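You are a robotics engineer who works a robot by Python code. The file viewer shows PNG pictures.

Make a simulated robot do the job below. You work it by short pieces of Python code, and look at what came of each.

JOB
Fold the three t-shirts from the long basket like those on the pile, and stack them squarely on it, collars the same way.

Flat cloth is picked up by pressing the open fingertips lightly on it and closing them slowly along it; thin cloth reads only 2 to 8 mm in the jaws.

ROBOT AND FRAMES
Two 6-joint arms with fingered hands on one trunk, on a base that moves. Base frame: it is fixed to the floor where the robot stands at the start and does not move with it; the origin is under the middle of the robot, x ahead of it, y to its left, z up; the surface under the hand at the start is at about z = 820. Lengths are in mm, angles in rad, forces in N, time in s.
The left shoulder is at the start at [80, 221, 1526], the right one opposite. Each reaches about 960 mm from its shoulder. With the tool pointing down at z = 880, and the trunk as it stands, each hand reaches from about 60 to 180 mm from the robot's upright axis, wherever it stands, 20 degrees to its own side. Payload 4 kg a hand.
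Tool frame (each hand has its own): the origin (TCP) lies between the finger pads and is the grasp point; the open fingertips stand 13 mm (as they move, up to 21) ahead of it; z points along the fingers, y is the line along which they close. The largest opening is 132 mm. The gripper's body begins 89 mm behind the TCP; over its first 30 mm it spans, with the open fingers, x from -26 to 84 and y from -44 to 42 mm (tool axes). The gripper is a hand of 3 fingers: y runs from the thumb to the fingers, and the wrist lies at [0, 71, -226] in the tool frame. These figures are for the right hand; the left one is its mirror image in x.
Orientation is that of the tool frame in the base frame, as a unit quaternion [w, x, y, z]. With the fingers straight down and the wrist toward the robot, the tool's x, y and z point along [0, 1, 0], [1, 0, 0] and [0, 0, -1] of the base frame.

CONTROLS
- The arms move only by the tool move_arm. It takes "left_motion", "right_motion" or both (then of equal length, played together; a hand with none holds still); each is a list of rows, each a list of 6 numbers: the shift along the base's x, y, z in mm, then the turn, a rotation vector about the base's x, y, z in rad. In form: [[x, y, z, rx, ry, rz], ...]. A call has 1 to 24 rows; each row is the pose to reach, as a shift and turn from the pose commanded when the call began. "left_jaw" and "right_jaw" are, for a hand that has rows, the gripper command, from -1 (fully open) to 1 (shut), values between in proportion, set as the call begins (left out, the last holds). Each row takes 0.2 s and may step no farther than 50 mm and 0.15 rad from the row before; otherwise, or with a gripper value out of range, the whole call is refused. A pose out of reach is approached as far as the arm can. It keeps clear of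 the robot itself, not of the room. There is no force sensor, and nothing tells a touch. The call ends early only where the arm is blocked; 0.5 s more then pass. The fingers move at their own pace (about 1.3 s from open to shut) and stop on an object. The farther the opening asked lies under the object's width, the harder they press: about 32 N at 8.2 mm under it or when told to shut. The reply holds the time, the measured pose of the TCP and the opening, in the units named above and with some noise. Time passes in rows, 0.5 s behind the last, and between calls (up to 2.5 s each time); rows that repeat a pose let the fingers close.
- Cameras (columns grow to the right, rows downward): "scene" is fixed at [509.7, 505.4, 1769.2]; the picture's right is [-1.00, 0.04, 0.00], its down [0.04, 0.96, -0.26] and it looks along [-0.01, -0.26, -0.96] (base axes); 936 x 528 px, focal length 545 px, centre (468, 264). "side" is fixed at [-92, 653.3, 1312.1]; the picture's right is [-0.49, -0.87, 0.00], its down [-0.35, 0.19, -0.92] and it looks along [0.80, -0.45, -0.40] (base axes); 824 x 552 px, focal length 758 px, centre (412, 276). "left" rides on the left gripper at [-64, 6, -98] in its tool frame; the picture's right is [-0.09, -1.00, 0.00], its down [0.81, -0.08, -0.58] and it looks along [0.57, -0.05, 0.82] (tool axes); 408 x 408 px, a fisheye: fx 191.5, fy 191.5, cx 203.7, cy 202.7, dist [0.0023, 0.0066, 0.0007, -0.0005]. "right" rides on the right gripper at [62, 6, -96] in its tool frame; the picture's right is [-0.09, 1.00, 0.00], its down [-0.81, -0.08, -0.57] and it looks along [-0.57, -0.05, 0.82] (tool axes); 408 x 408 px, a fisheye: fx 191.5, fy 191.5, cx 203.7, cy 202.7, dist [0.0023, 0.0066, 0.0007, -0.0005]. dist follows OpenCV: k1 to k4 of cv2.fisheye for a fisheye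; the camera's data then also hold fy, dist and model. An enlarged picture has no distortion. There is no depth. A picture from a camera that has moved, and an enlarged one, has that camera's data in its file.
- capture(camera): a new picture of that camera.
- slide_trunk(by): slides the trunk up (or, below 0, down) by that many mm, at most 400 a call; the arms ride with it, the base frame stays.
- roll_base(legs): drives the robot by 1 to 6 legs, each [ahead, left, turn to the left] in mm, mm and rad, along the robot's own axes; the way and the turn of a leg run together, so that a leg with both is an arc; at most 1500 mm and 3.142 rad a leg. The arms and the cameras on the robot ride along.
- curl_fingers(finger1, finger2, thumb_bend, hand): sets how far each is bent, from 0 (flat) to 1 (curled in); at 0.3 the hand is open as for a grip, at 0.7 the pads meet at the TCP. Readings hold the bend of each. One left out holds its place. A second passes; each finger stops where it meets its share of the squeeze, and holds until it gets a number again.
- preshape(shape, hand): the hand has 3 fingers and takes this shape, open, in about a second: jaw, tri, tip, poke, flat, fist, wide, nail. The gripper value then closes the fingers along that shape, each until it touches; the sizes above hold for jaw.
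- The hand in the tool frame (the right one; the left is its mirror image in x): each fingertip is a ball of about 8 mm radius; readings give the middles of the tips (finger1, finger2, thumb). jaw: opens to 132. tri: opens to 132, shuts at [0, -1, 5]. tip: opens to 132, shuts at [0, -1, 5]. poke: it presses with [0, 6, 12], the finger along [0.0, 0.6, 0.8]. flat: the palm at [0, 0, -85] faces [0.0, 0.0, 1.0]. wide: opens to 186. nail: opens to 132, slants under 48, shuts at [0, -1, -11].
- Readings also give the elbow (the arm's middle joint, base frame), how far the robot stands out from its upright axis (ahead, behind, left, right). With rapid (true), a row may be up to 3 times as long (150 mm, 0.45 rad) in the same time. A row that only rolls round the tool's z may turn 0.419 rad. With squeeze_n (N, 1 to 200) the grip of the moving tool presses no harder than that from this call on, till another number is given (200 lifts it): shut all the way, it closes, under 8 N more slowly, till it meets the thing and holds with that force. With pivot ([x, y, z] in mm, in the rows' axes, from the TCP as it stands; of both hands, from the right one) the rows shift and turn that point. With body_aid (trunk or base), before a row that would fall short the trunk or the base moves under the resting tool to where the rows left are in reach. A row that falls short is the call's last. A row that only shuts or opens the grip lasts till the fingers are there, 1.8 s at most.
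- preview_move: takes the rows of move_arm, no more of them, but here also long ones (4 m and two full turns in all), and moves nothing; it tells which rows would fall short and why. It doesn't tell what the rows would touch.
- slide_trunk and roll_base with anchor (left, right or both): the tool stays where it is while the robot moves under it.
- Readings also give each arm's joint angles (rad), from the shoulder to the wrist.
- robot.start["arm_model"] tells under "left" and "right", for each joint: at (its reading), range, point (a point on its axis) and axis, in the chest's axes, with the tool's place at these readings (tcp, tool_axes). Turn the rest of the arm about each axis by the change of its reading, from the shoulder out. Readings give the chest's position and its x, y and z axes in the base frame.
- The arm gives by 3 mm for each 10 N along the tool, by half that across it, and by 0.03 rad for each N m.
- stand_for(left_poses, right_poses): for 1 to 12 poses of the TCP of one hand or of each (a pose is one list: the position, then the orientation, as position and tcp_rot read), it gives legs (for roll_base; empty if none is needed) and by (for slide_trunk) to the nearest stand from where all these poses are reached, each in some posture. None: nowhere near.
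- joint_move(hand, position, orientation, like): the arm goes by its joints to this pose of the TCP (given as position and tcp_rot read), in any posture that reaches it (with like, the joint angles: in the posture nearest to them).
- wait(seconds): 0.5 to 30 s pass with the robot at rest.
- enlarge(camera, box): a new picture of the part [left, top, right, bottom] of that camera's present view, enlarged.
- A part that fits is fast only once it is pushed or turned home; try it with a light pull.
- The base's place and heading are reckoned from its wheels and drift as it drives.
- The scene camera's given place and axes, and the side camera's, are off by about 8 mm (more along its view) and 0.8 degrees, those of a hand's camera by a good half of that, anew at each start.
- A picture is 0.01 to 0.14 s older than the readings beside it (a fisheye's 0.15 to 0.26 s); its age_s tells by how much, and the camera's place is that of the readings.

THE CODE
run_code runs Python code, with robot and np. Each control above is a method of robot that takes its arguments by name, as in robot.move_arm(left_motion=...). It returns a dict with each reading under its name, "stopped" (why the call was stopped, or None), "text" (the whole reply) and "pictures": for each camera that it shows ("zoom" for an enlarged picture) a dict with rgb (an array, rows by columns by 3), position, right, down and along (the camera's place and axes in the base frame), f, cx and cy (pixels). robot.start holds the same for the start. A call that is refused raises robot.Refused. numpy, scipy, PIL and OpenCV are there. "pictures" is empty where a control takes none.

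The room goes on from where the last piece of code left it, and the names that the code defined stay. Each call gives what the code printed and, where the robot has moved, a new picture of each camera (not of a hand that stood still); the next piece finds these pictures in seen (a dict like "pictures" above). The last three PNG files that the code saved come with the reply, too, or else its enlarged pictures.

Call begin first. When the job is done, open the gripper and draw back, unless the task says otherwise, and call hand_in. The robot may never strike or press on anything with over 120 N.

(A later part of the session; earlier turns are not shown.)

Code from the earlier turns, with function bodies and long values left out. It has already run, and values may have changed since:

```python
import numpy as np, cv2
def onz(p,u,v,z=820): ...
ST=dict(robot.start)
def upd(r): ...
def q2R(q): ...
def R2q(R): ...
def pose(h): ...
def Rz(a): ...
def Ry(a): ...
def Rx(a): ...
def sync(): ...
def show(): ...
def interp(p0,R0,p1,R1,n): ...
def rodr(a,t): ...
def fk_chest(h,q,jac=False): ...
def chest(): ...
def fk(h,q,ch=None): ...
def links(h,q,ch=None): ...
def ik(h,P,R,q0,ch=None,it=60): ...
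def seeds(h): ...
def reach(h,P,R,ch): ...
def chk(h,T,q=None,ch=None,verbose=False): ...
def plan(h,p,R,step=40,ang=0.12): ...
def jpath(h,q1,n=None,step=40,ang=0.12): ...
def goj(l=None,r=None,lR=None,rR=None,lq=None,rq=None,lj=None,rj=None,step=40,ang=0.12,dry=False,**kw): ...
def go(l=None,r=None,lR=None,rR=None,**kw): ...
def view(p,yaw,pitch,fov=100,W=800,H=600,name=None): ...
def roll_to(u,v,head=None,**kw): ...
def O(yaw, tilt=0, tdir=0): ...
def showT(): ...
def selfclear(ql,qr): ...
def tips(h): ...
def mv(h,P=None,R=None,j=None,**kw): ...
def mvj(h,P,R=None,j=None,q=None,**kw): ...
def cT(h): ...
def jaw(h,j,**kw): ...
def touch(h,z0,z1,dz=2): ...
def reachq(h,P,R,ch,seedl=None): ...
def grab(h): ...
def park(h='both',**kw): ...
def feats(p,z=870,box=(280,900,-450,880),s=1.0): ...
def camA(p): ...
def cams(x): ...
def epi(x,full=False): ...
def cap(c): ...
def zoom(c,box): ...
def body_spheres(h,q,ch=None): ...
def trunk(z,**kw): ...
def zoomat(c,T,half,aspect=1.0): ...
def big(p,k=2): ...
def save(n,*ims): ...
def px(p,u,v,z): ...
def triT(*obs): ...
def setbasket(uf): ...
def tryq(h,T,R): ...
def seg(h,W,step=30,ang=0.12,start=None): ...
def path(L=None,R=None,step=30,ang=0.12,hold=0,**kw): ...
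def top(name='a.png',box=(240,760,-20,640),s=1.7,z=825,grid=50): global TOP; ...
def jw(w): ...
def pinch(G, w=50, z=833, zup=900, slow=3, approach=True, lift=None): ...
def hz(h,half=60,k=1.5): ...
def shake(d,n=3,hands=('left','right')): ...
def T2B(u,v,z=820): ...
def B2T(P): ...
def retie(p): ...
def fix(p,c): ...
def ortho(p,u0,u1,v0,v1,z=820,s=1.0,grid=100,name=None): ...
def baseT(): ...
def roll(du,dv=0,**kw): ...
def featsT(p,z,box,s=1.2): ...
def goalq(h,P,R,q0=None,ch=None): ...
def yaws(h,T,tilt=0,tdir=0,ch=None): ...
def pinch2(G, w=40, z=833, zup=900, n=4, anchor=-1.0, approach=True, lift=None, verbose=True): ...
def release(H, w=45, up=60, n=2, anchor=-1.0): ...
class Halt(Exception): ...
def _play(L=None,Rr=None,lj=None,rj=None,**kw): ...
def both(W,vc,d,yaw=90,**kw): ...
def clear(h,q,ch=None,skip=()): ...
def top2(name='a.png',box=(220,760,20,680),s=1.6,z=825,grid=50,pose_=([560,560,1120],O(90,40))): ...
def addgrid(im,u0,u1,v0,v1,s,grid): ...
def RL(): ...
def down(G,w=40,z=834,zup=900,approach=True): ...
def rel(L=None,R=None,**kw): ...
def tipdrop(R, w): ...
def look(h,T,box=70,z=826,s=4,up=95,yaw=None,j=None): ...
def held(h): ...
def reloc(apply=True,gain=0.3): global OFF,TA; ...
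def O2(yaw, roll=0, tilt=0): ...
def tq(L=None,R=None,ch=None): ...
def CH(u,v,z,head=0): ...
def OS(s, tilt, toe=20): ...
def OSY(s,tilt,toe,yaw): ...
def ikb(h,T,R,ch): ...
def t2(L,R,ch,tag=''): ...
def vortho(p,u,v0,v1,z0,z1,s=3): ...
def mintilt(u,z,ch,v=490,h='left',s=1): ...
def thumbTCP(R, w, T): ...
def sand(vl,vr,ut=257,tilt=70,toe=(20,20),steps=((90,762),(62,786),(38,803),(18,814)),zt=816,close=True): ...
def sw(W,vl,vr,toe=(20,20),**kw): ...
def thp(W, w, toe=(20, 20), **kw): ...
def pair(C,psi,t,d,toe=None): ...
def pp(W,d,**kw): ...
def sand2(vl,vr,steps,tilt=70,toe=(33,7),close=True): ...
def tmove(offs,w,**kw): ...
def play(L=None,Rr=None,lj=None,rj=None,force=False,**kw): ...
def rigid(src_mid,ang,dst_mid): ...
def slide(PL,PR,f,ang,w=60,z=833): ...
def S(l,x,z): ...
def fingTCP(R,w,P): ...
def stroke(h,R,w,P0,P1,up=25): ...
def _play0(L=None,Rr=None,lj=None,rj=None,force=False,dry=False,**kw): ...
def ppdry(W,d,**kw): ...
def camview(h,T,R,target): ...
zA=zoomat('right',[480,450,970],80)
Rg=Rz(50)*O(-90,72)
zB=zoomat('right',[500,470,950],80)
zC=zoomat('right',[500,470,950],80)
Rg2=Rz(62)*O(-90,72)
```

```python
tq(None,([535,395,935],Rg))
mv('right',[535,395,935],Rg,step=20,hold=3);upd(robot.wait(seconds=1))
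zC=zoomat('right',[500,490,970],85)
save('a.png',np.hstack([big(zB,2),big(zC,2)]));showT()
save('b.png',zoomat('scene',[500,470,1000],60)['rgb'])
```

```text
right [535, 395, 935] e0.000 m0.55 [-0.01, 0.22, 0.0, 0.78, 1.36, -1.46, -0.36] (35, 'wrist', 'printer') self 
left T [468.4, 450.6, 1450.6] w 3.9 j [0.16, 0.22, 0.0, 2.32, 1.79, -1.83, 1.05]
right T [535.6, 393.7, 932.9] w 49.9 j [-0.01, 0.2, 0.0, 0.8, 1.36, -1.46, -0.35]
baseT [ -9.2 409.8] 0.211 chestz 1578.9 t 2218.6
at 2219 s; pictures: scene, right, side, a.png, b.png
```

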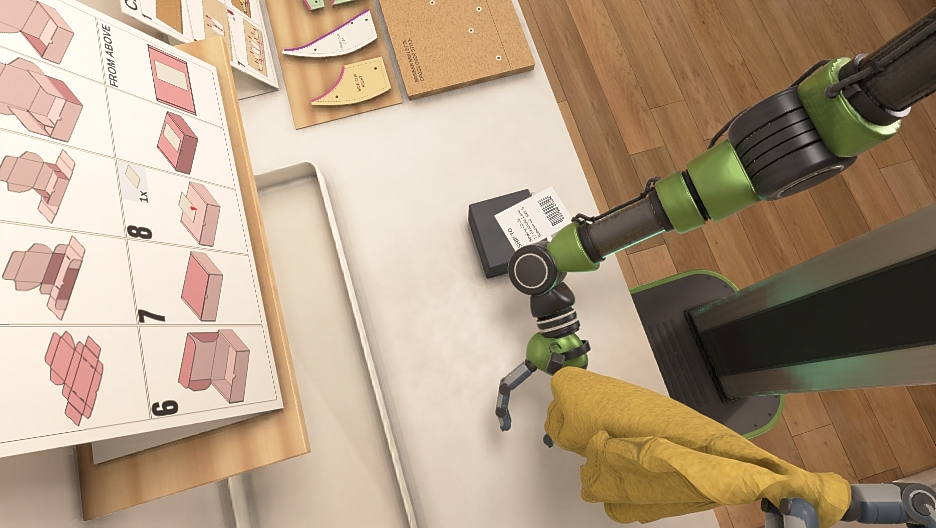

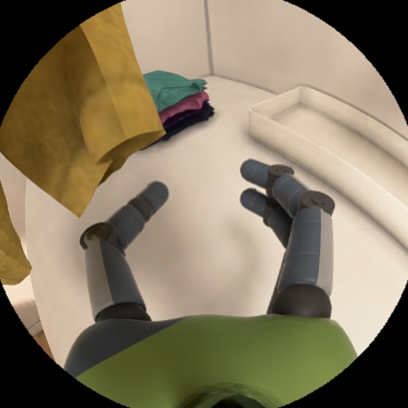

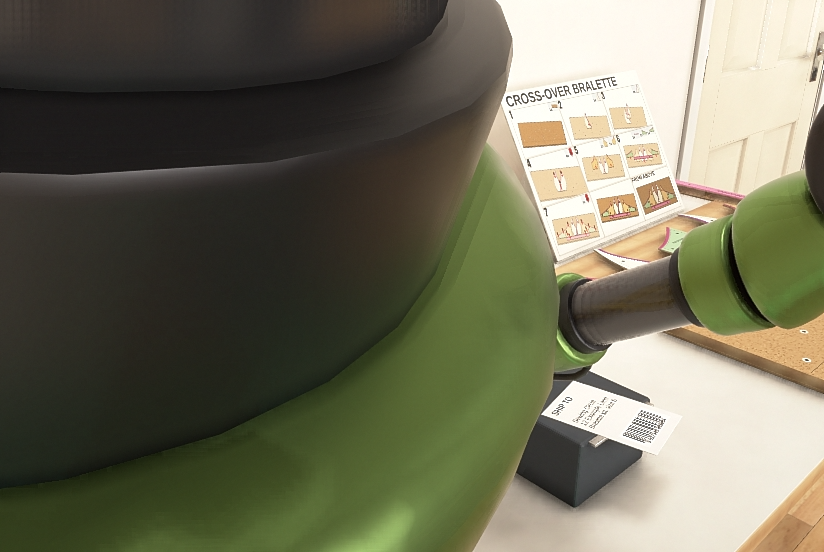

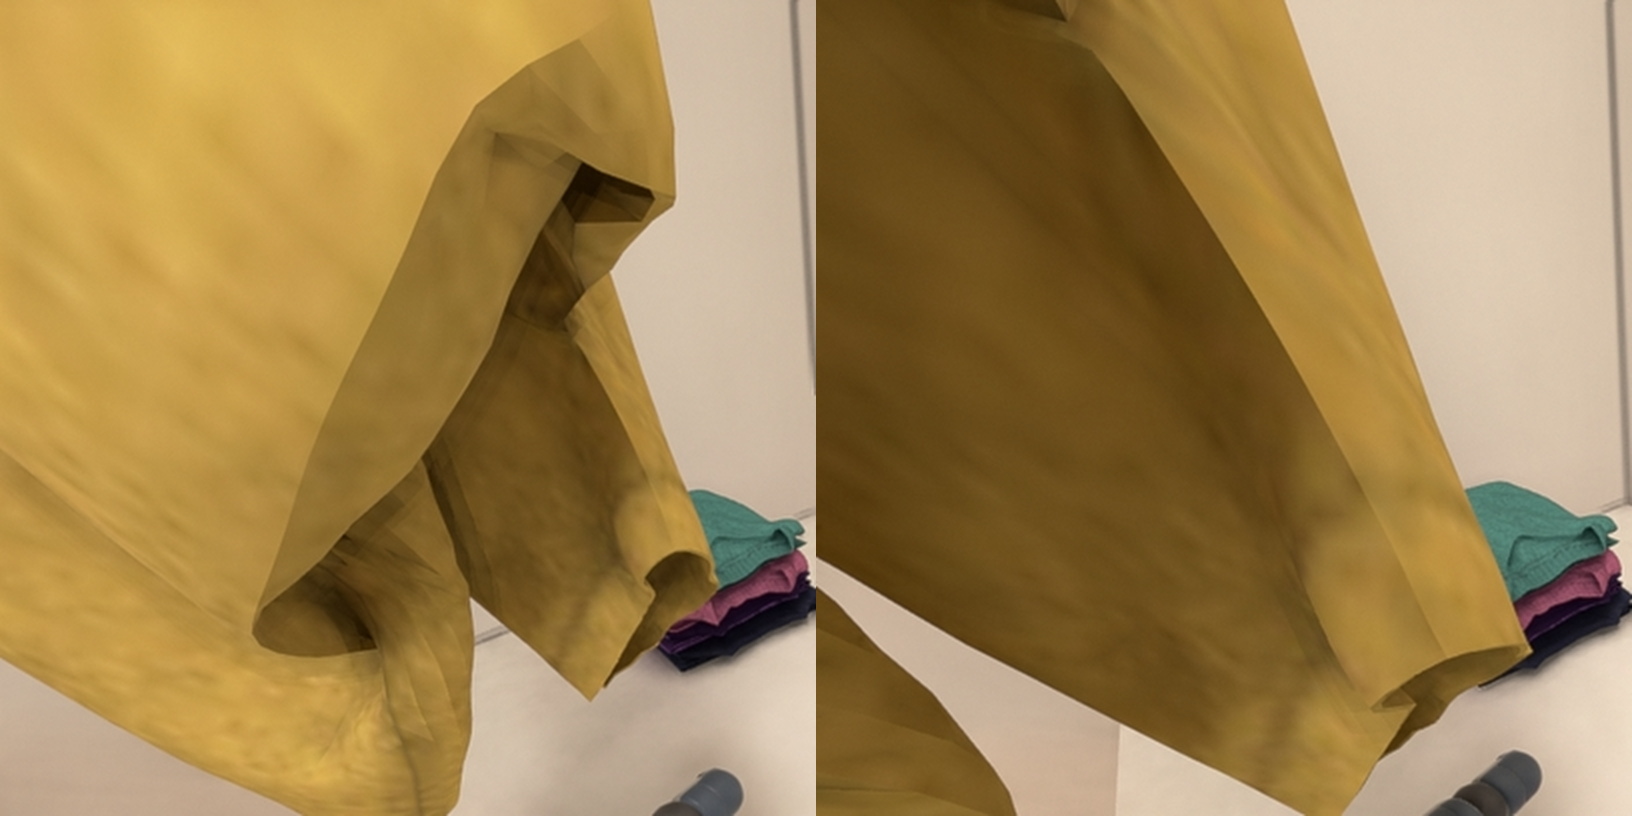

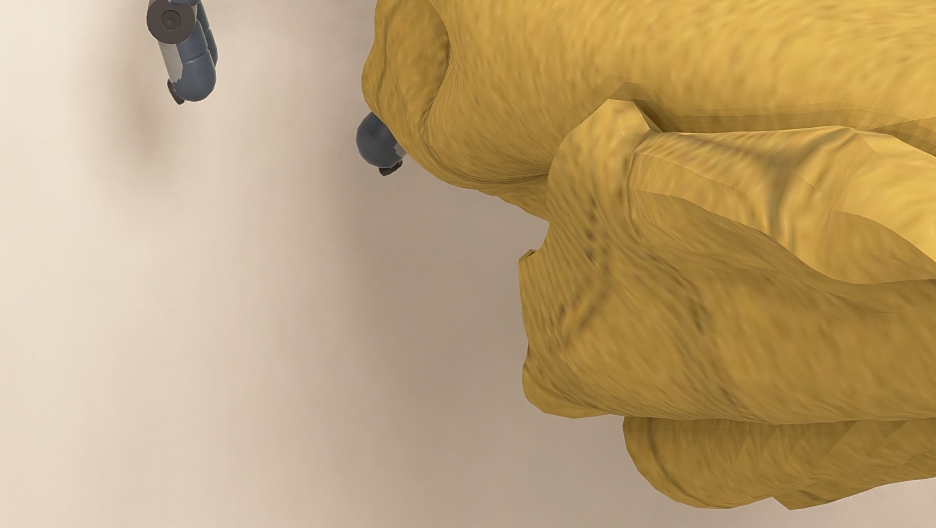

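```python
pr=cap('right')
print('low corner',triT((zB,592/2,700/2),(pr,80,216)))
print('open corner',triT((zB,718/2,586/2),(zC,(1531-816)/2,652/2)), 'near lip',triT((zB,645/2,580/2),(zC,(1372-816)/2,709/2)))
print('armpit?',triT((zB,570/2,318/2),(zC,(1067-816)/2,22/2)))
z2=zoom('right',[20,80,190,250]);save('a.png',big(z2,2));print(cT('left'))
```

```text
low corner (array([464.1, 405.1, 964.1]), array([0.6, 0.6]))
open corner (array([514.4, 384.7, 990.7]), array([0.5, 0.5])) near lip (array([ 485.8,  365.7, 1006.2]), array([0.3, 0.3]))
armpit? (array([ 497.8,  387.8, 1044. ]), array([1.4, 1.4]))
[ 466.43  449.72 1452.  ]
at 2219 s; pictures: a.png
```

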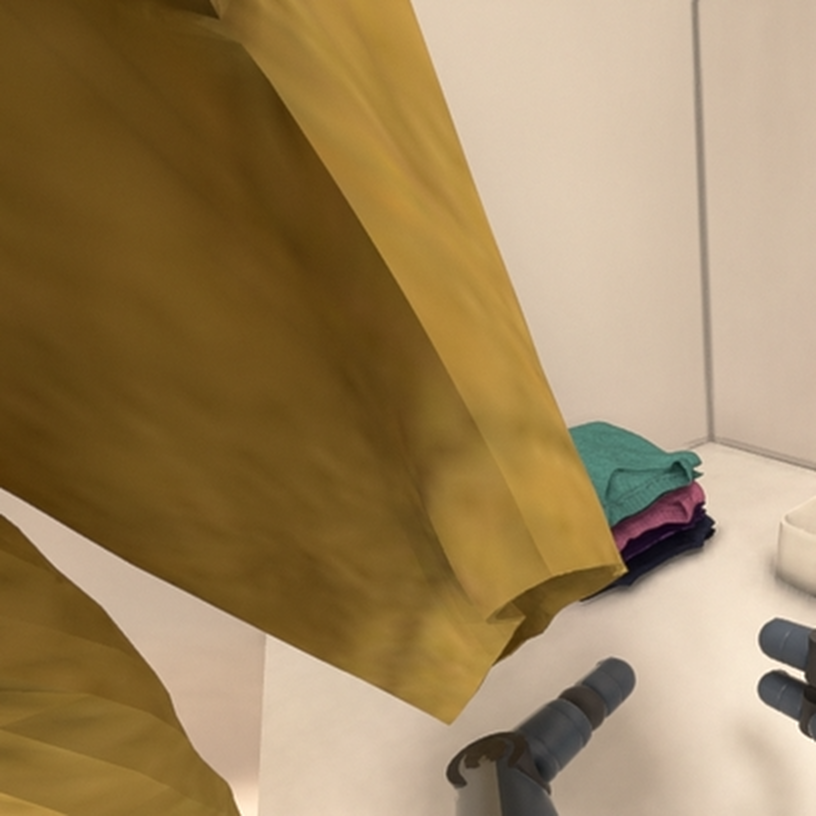

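```python
print('fold tip',triT((zA,465/2,560/2),(zB,258/2,645/2)),'fold far',triT((zA,765/2,282/2),(zB,672/2,205/2)))
print('hem corner',triT((zA,380/2,778/2),(pr,22,283)))
tip=np.array([464,405,964.])
for hd,t in((50,72),(58,80),(60,88),(45,88)):
    R=Rz(hd)*O(-90,t);tg=tip+[0,0,18];print(hd,t,camview('right',tg,R,tip),end='');tq(None,(tg,R))
```

```text
fold tip (array([ 417.1,  383.8, 1010.2]), array([3.3, 3.3])) fold far (array([ 497.8,  339.2, 1051.1]), array([0.1, 0.1]))
hem corner (array([377.5, 431.6, 931. ]), array([1.9, 1.9]))
50 72 (array([ 422.,  346., 1071.]), 3)  right [464. 405. 982.] e0.000 m0.52 [-0.04, -0.09, 0.0, 1.31, 1.35, -1.48, -0.13] (83, 'wrist', 'printer') self 
58 80 (array([ 425.,  331., 1060.]), 4)  right [464. 405. 982.] e0.000 m0.35 [0.0, 0.03, 0.0, 1.08, 1.38, -1.66, -0.36] (50, 'wrist', 'printer') self 
60 88 (array([ 422.,  321., 1047.]), 5)  right [464. 405. 982.] e0.000 m0.28 [0.02, 0.12, 0.0, 0.85, 1.43, -1.73, -0.58] (18, 'wrist', 'printer') self 
45 88 (array([ 402.,  334., 1047.]), 5)  right [464. 405. 982.] e0.000 m0.56 [-0.05, -0.05, 0.0, 1.06, 1.61, -1.45, -0.53] (24, 'wrist', 'printer') self
at 2219 s; pictures: none, as the robot has not moved
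```

```python
Rg=Rz(60)*O(-90,80);d=np.array([np.cos(np.radians(60)),np.sin(np.radians(60)),0])
path(R=[([505,355,945],Rz(55)*O(-90,76)),(tip-d*35+[14,-8,0],Rg)],step=12,ang=0.05,rj=jw(44),hold=3);upd(robot.wait(seconds=1));showT()
zD=zoomat('right',tip,70);save('a.png',big(zD,2));print(np.array(px(zD,*tip))*2)
```

```text
left T [468.5, 450.5, 1450.5] w 3.9 j [0.16, 0.22, 0.0, 2.32, 1.79, -1.83, 1.05]
right T [460.2, 367.6, 963.0] w 43.0 j [0.12, 0.08, 0.0, 0.97, 1.29, -1.77, -0.46]
baseT [ -9.2 409.8] 0.211 chestz 1578.9 t 2222.2
[444.14 461.51]
at 2222 s; pictures: scene, right, side, a.png
```

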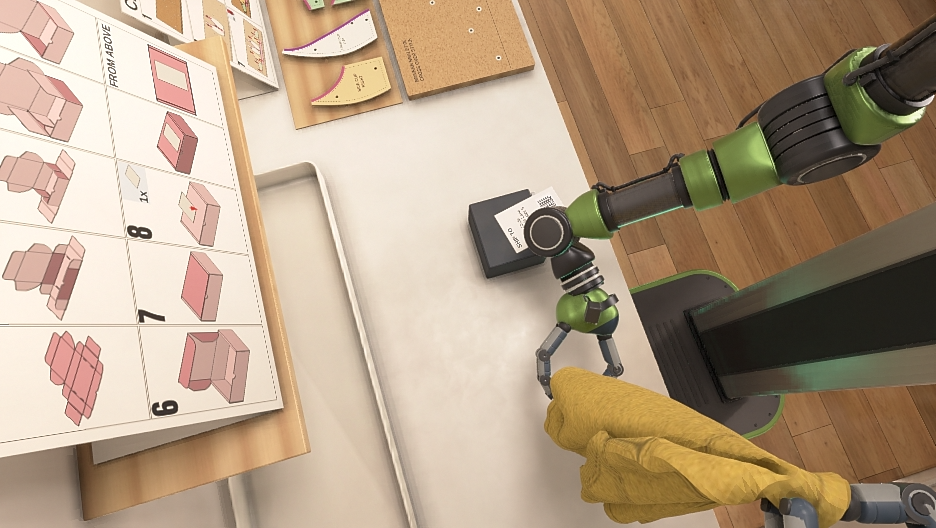

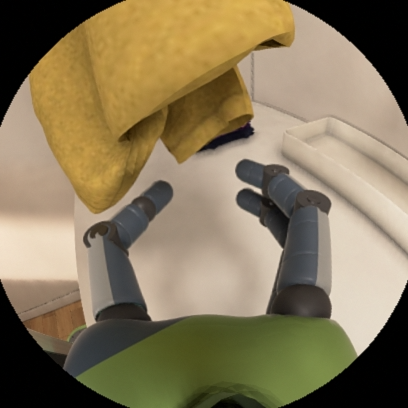

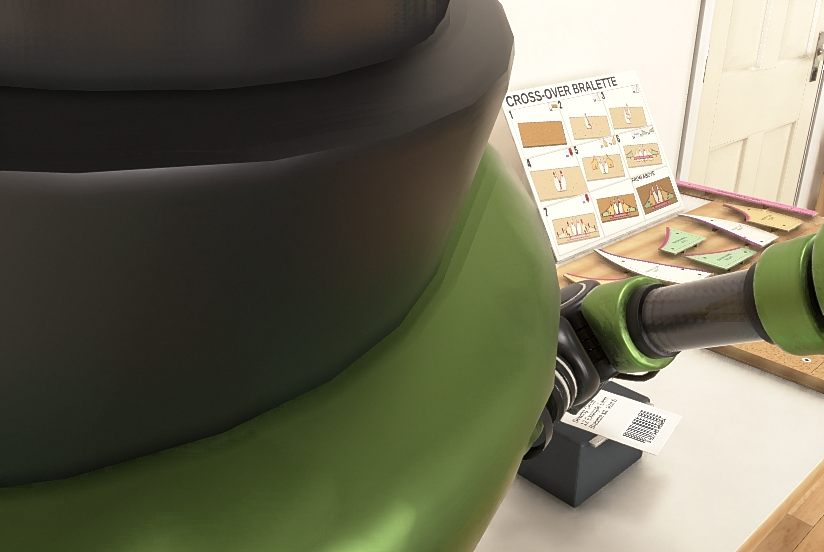

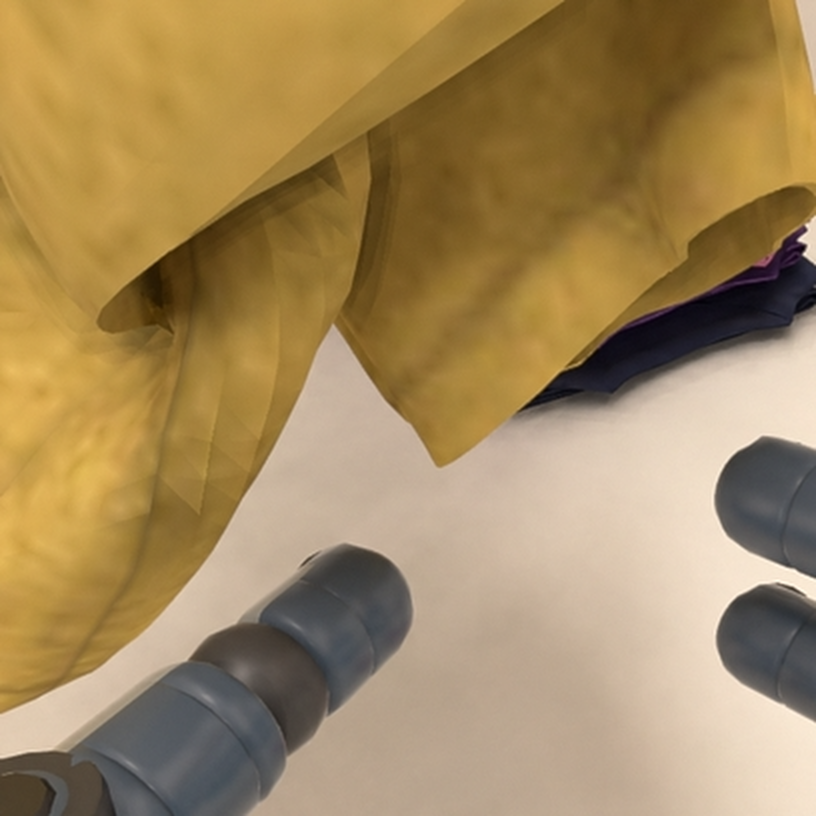

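```python
l=np.array([-d[1],d[0],0]);Rg=Rz(62)*O(-90,80)
tg=tip+[0,0,20]-21*l+6*d
path(R=[(tg+[0,0,-12]-12*d,Rg),(tg+[0,0,-6],Rg),(tg,Rg)],step=8,rj=jw(38),hold=2)
save('b.png',big(cap('right'),2))
for i in(1,2,3): path(R=[(tg+l*6*i,Rg)],rj=jw(38*(1-i/3)))
upd(robot.wait(seconds=0.6));print(held('right'),ST['right_fingertips'])
save('a.png',big(cap('right'),2))
```

```text
6.3 [[12.1, 5.2, 2.6], [-11.7, 1.8, 1.0], [0.8, -1.1, -0.9]]
at 2228 s; pictures: scene, right, side, b.png, a.png
```

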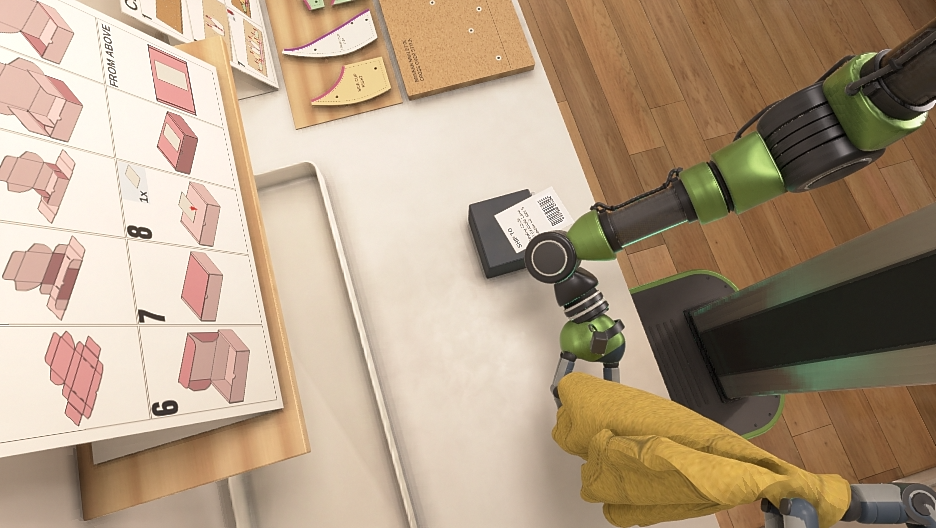

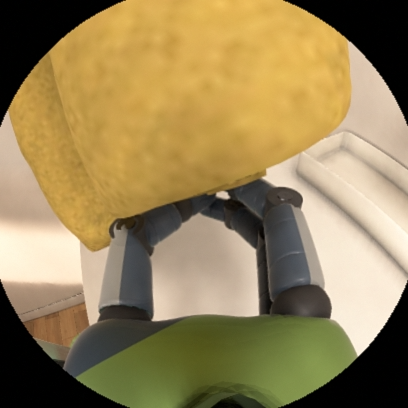

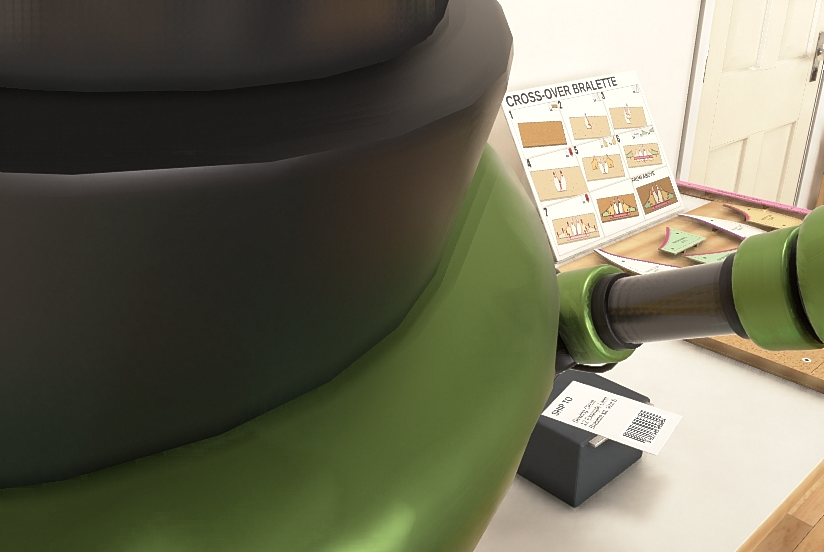

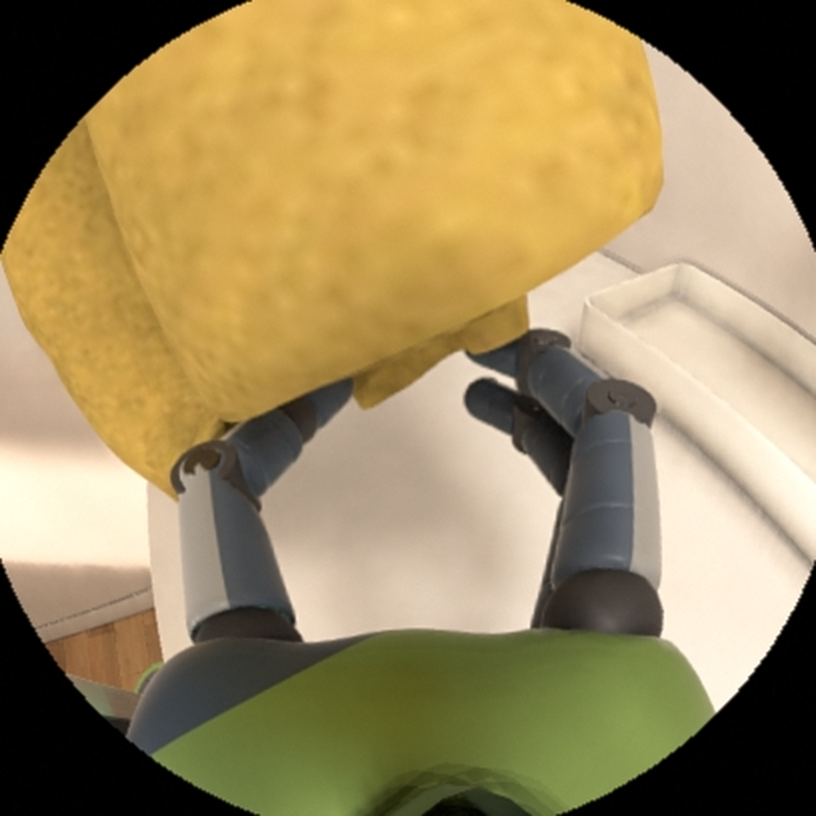

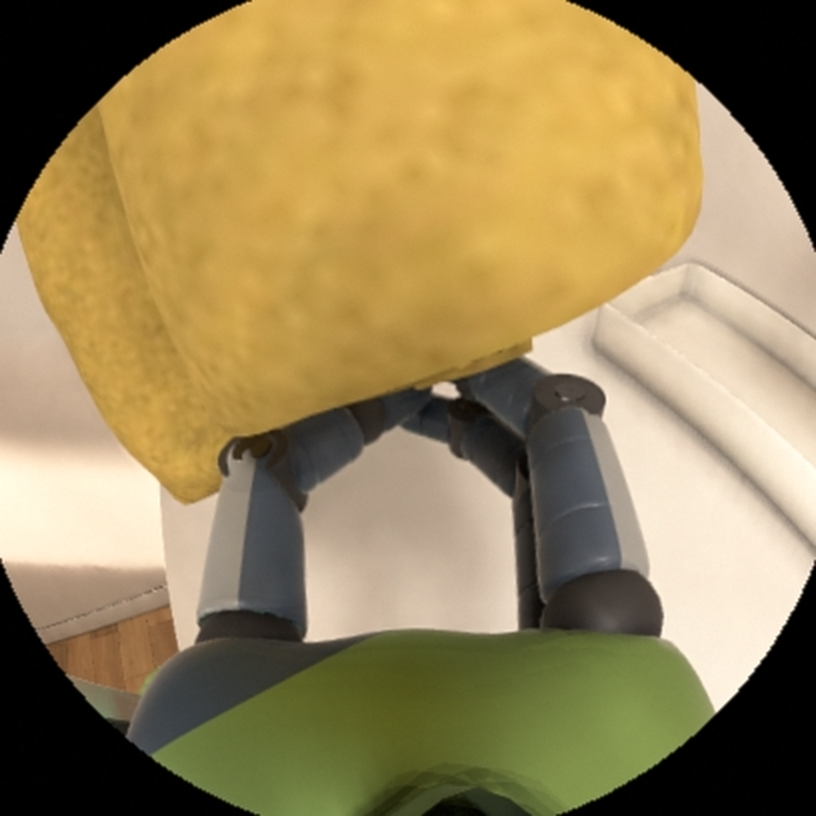

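```python
p=cT('right');path(R=[(p-45*d-30*l+[0,0,0],Rg)],step=10,hold=3);print(held('right'),ST['right_fingertips'])
save('a.png',big(cap('right'),2))
```

```text
6.3 [[12.1, 5.2, 2.6], [-11.7, 1.8, 1.0], [0.8, -1.1, -0.9]]
at 2233 s; pictures: scene, right, side, a.png
```

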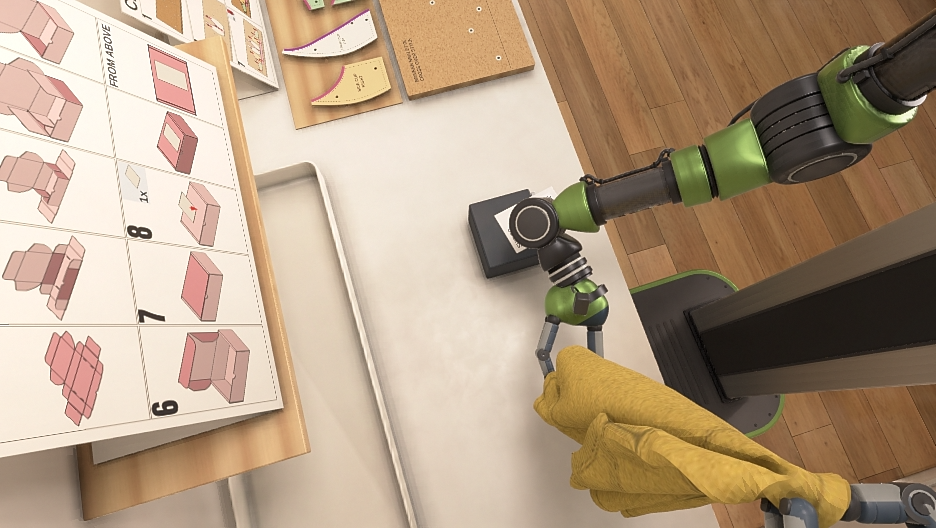

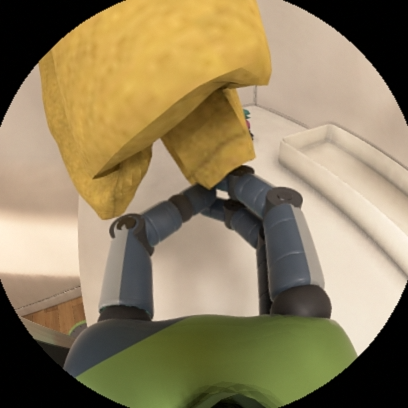

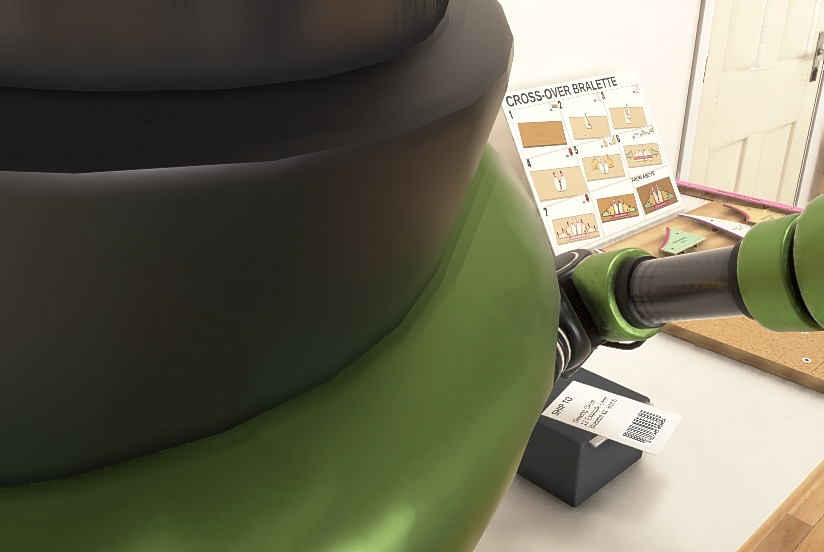

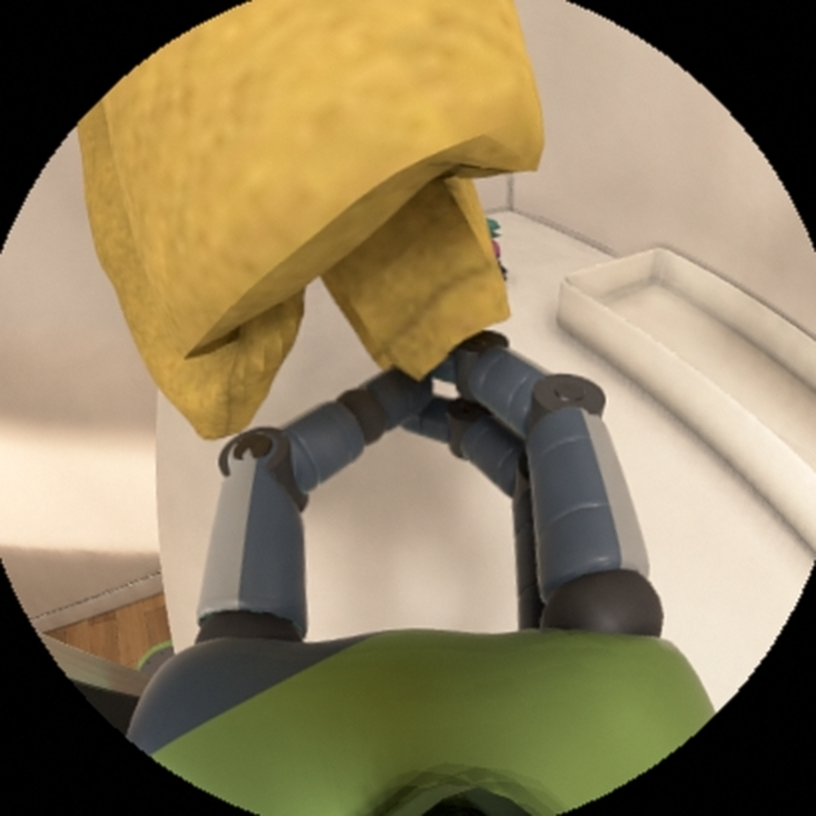

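```python
path(R=[(p-10*d,Rg)],step=10,hold=1)
path(R=[(p-10*d+[0,0,-30],Rg),(tip-d*35+[10,-6,-5],Rg)],step=10,rj=jw(44),hold=3);upd(robot.wait(seconds=3))
zD=zoomat('right',tip,70)
path(R=[(tip-d*15-l*35+[0,0,-25],Rg)],step=12,hold=3);upd(robot.wait(seconds=0.7))
zE=zoomat('right',tip,70)
save('a.png',np.hstack([big(zD,2),big(zE,2)]))
```

```text
clearance (5, 'wrist', 'printer', 'right', 3) self (312, 'elbow', 'elbow', 0) margin 0.23
Traceback (most recent call last):
  File "code289", line 4, in <module>
    path(R=[(tip-d*15-l*35+[0,0,-25],Rg)],step=12,hold=3);upd(robot.wait(seconds=0.7))
    ~~~~^^^^^^^^^^^^^^^^^^^^^^^^^^^^^^^^^^^^^^^^^^^^^^^^^
  File "code34", line 15, in path
    return play(T.get('left'),T.get('right'),**kw)
  File "code137", line 13, in play
    return _play0(L,Rr,lj,rj,force=force,**kw)
  File "code217", line 23, in _play0
    if (w[0]<0 or sw_[0]<-15 or (w[2]=='printer' and w[0]<12)) and not force: raise Exception('collision')
                                                                              ^^^^^^^^^^^^^^^^^^^^^^^^^^^^
Exception: collision
at 2242 s; pictures: scene, right, side, 3042_zoom.png
```

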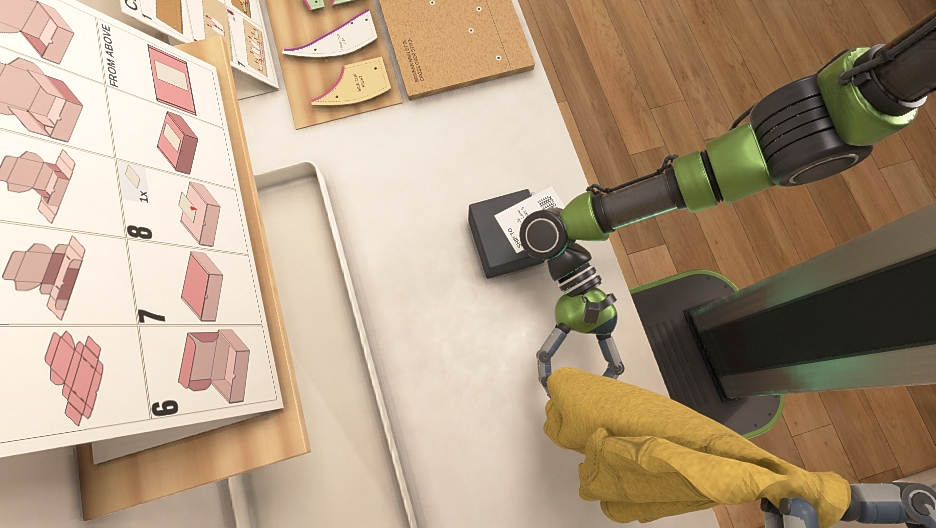

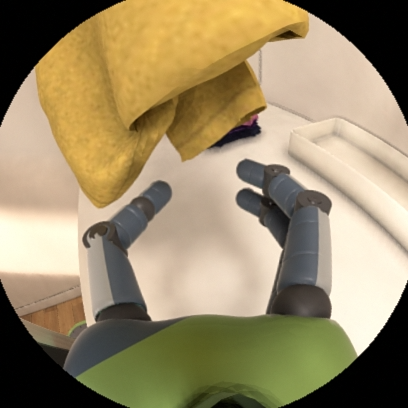

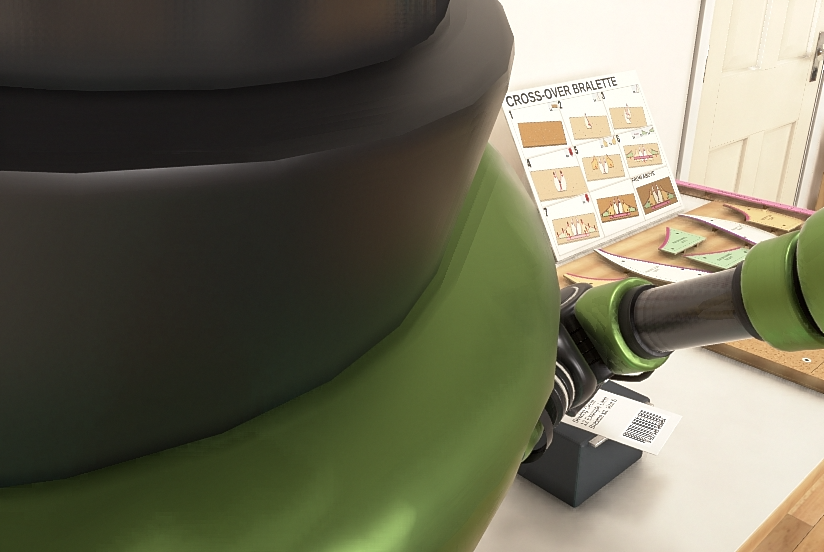

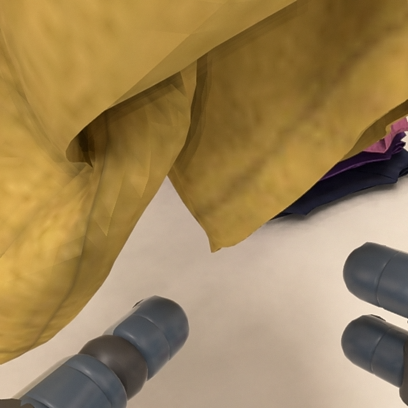

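```python
print(np.array(px(zD,*tip)))
tip2=B2T(onz(zD,213,251,964));print(tip2)
Rg=Rz(65)*O(-105,80);d=np.array([np.cos(np.radians(65)),np.sin(np.radians(65)),0]);l=np.array([-d[1],d[0],0])
thb=tip2+[0,0,22]-4*l+3*d
tq(None,(thumbTCP(Rg,36,thb),Rg))
path(R=[(thumbTCP(Rg,36,thb-35*d),Rg),(thumbTCP(Rg,36,thb),Rg)],step=8,ang=0.06,rj=jw(36),hold=2)
save('a.png',big(cap('right'),2));print(np.round(tips('right'),1))
```

```text
[218.94 235.84]
[458.59 397.96 964.  ]
  right [484.31 383.07 980.03] e0.000 m0.15 [0.08, 0.24, 0.0, 0.74, 1.41, -1.86, -0.3] (28, 'wrist', 'printer') self 
[[512.3 374.4 982.9]
 [504.3 374.6 959.9]
 [462.8 397.8 985.1]]
at 2245 s; pictures: scene, right, side, a.png
```

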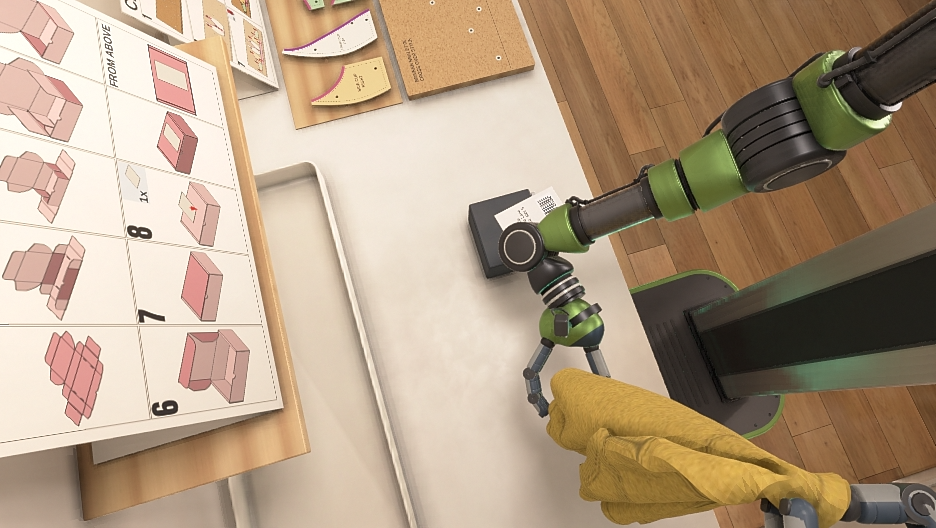

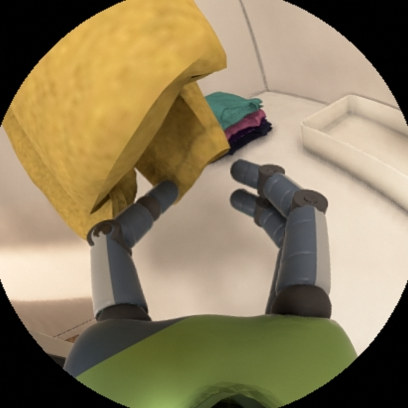

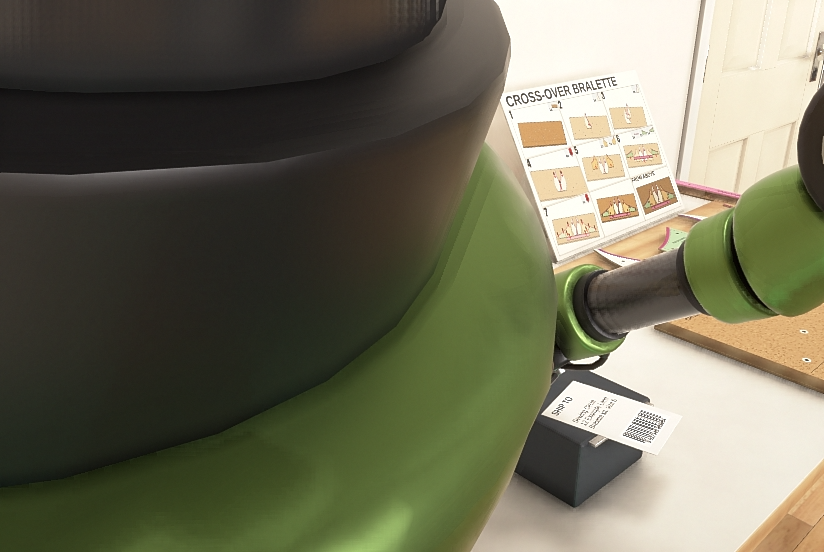

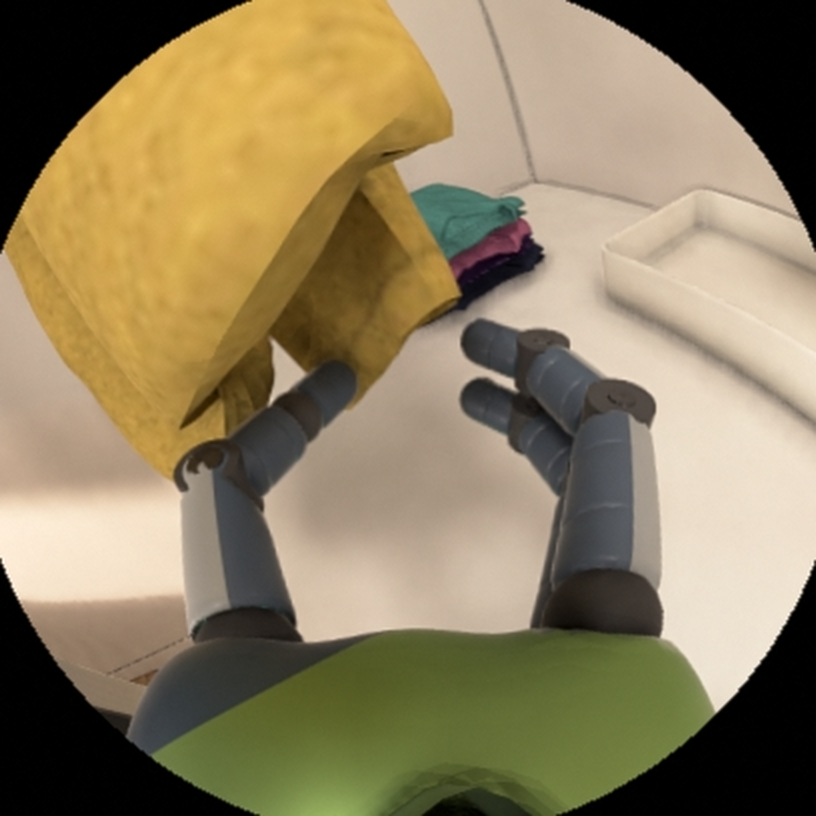

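```python
thb=thb+[0,0,4]+6*d
path(R=[(thumbTCP(Rg,36,thb),Rg)],step=5,hold=1)
for w in(24,12): path(R=[(thumbTCP(Rg,w,thb),Rg)],rj=jw(w))
save('b.png',big(cap('right'),2))
path(R=[(thumbTCP(Rg,2,thb),Rg)],rj=1,hold=2);print(held('right'),ST['right_fingertips'])
save('a.png',big(cap('right'),2))
```

```text
4.5 [[12.3, 5.0, 2.3], [-12.0, 2.0, 1.1], [-0.4, 0.5, -1.6]]
at 2249 s; pictures: scene, right, side, b.png, a.png
```

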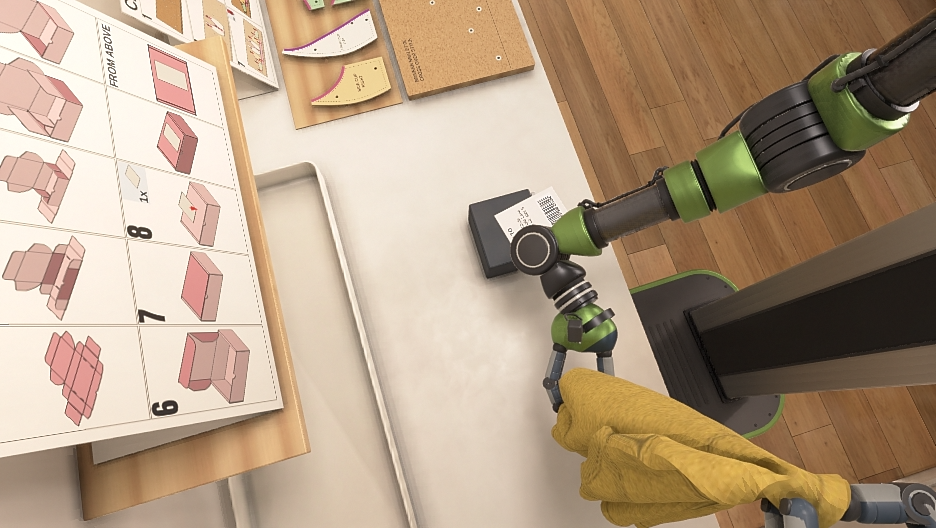

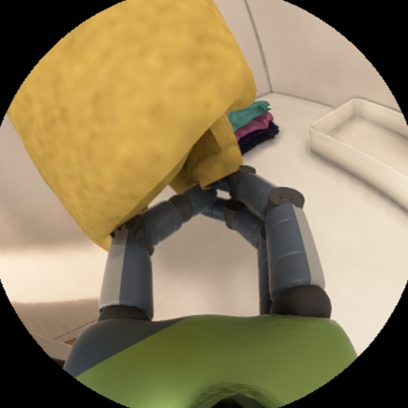

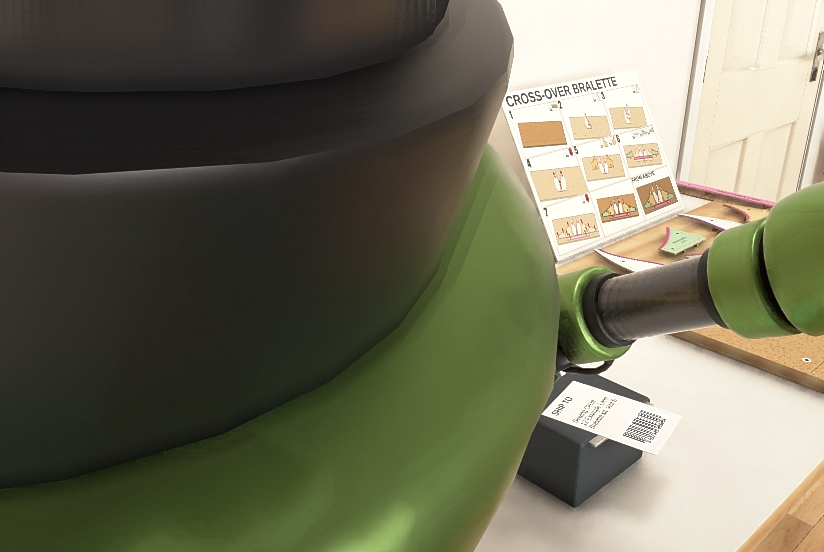

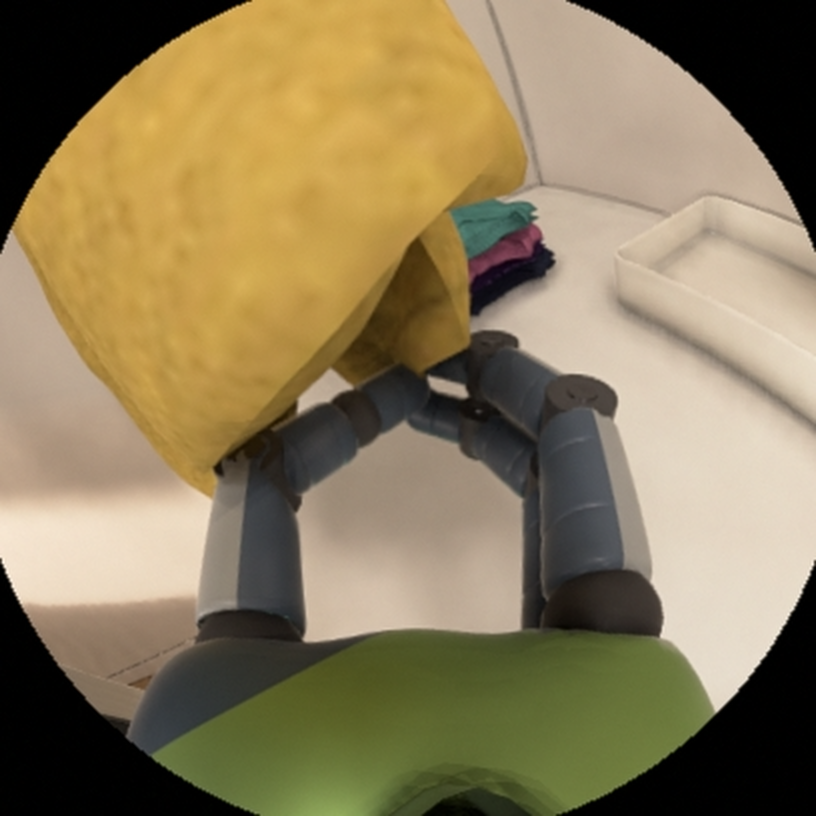

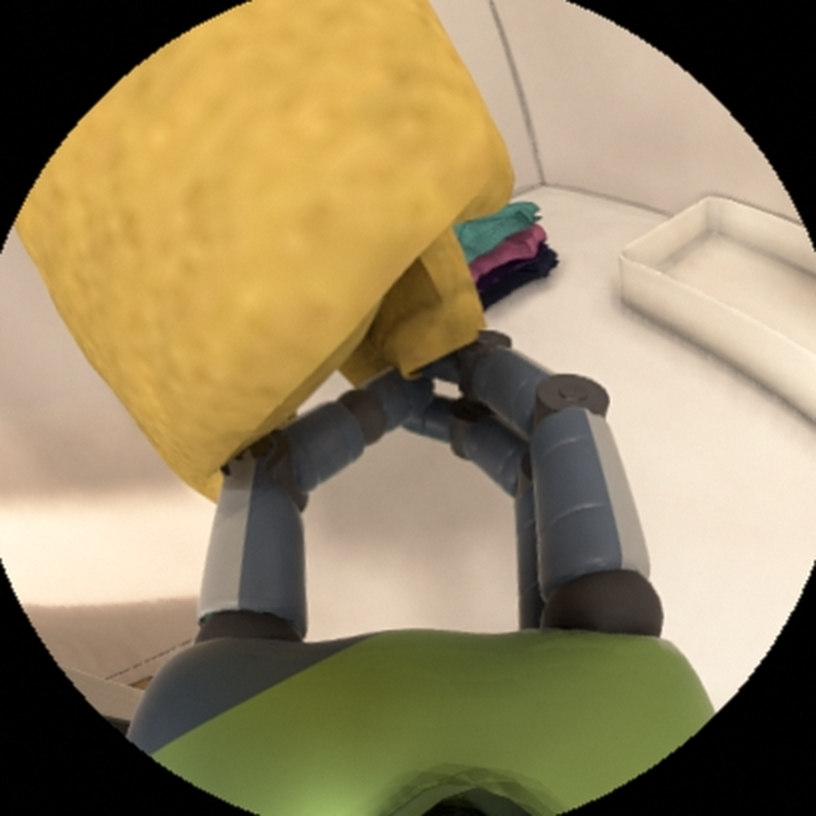

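```python
import inspect, linecache
showT()
```

```text
left T [468.4, 450.5, 1450.5] w 3.9 j [0.16, 0.22, 0.0, 2.32, 1.79, -1.83, 1.05]
right T [474.0, 396.0, 988.0] w 4.4 j [0.05, 0.15, 0.0, 0.9, 1.44, -1.84, -0.22]
baseT [ -9.2 409.8] 0.211 chestz 1578.9 t 2249.3
at 2249 s; pictures: none, as the robot has not moved
```

```python
print(held('right'), ST['right_fingertips'])
rel(R=[(-10,-45,10)])
showT(); print(held('right'),held('left'))
save('a.png',big(cap('right'),2),big(cap('side'),1.5))
```

```text
4.5 [[12.3, 5.0, 2.3], [-12.0, 2.0, 1.1], [-0.4, 0.5, -1.6]]
left T [468.5, 450.3, 1450.5] w 3.9 j [0.16, 0.22, 0.0, 2.32, 1.79, -1.83, 1.05]
right T [461.9, 351.4, 998.8] w 4.3 j [0.18, 0.11, 0.0, 0.98, 1.4, -1.96, -0.19]
baseT [ -9.2 409.8] 0.211 chestz 1578.9 t 2251.8
4.5 9.4
at 2252 s; pictures: scene, right, side
```

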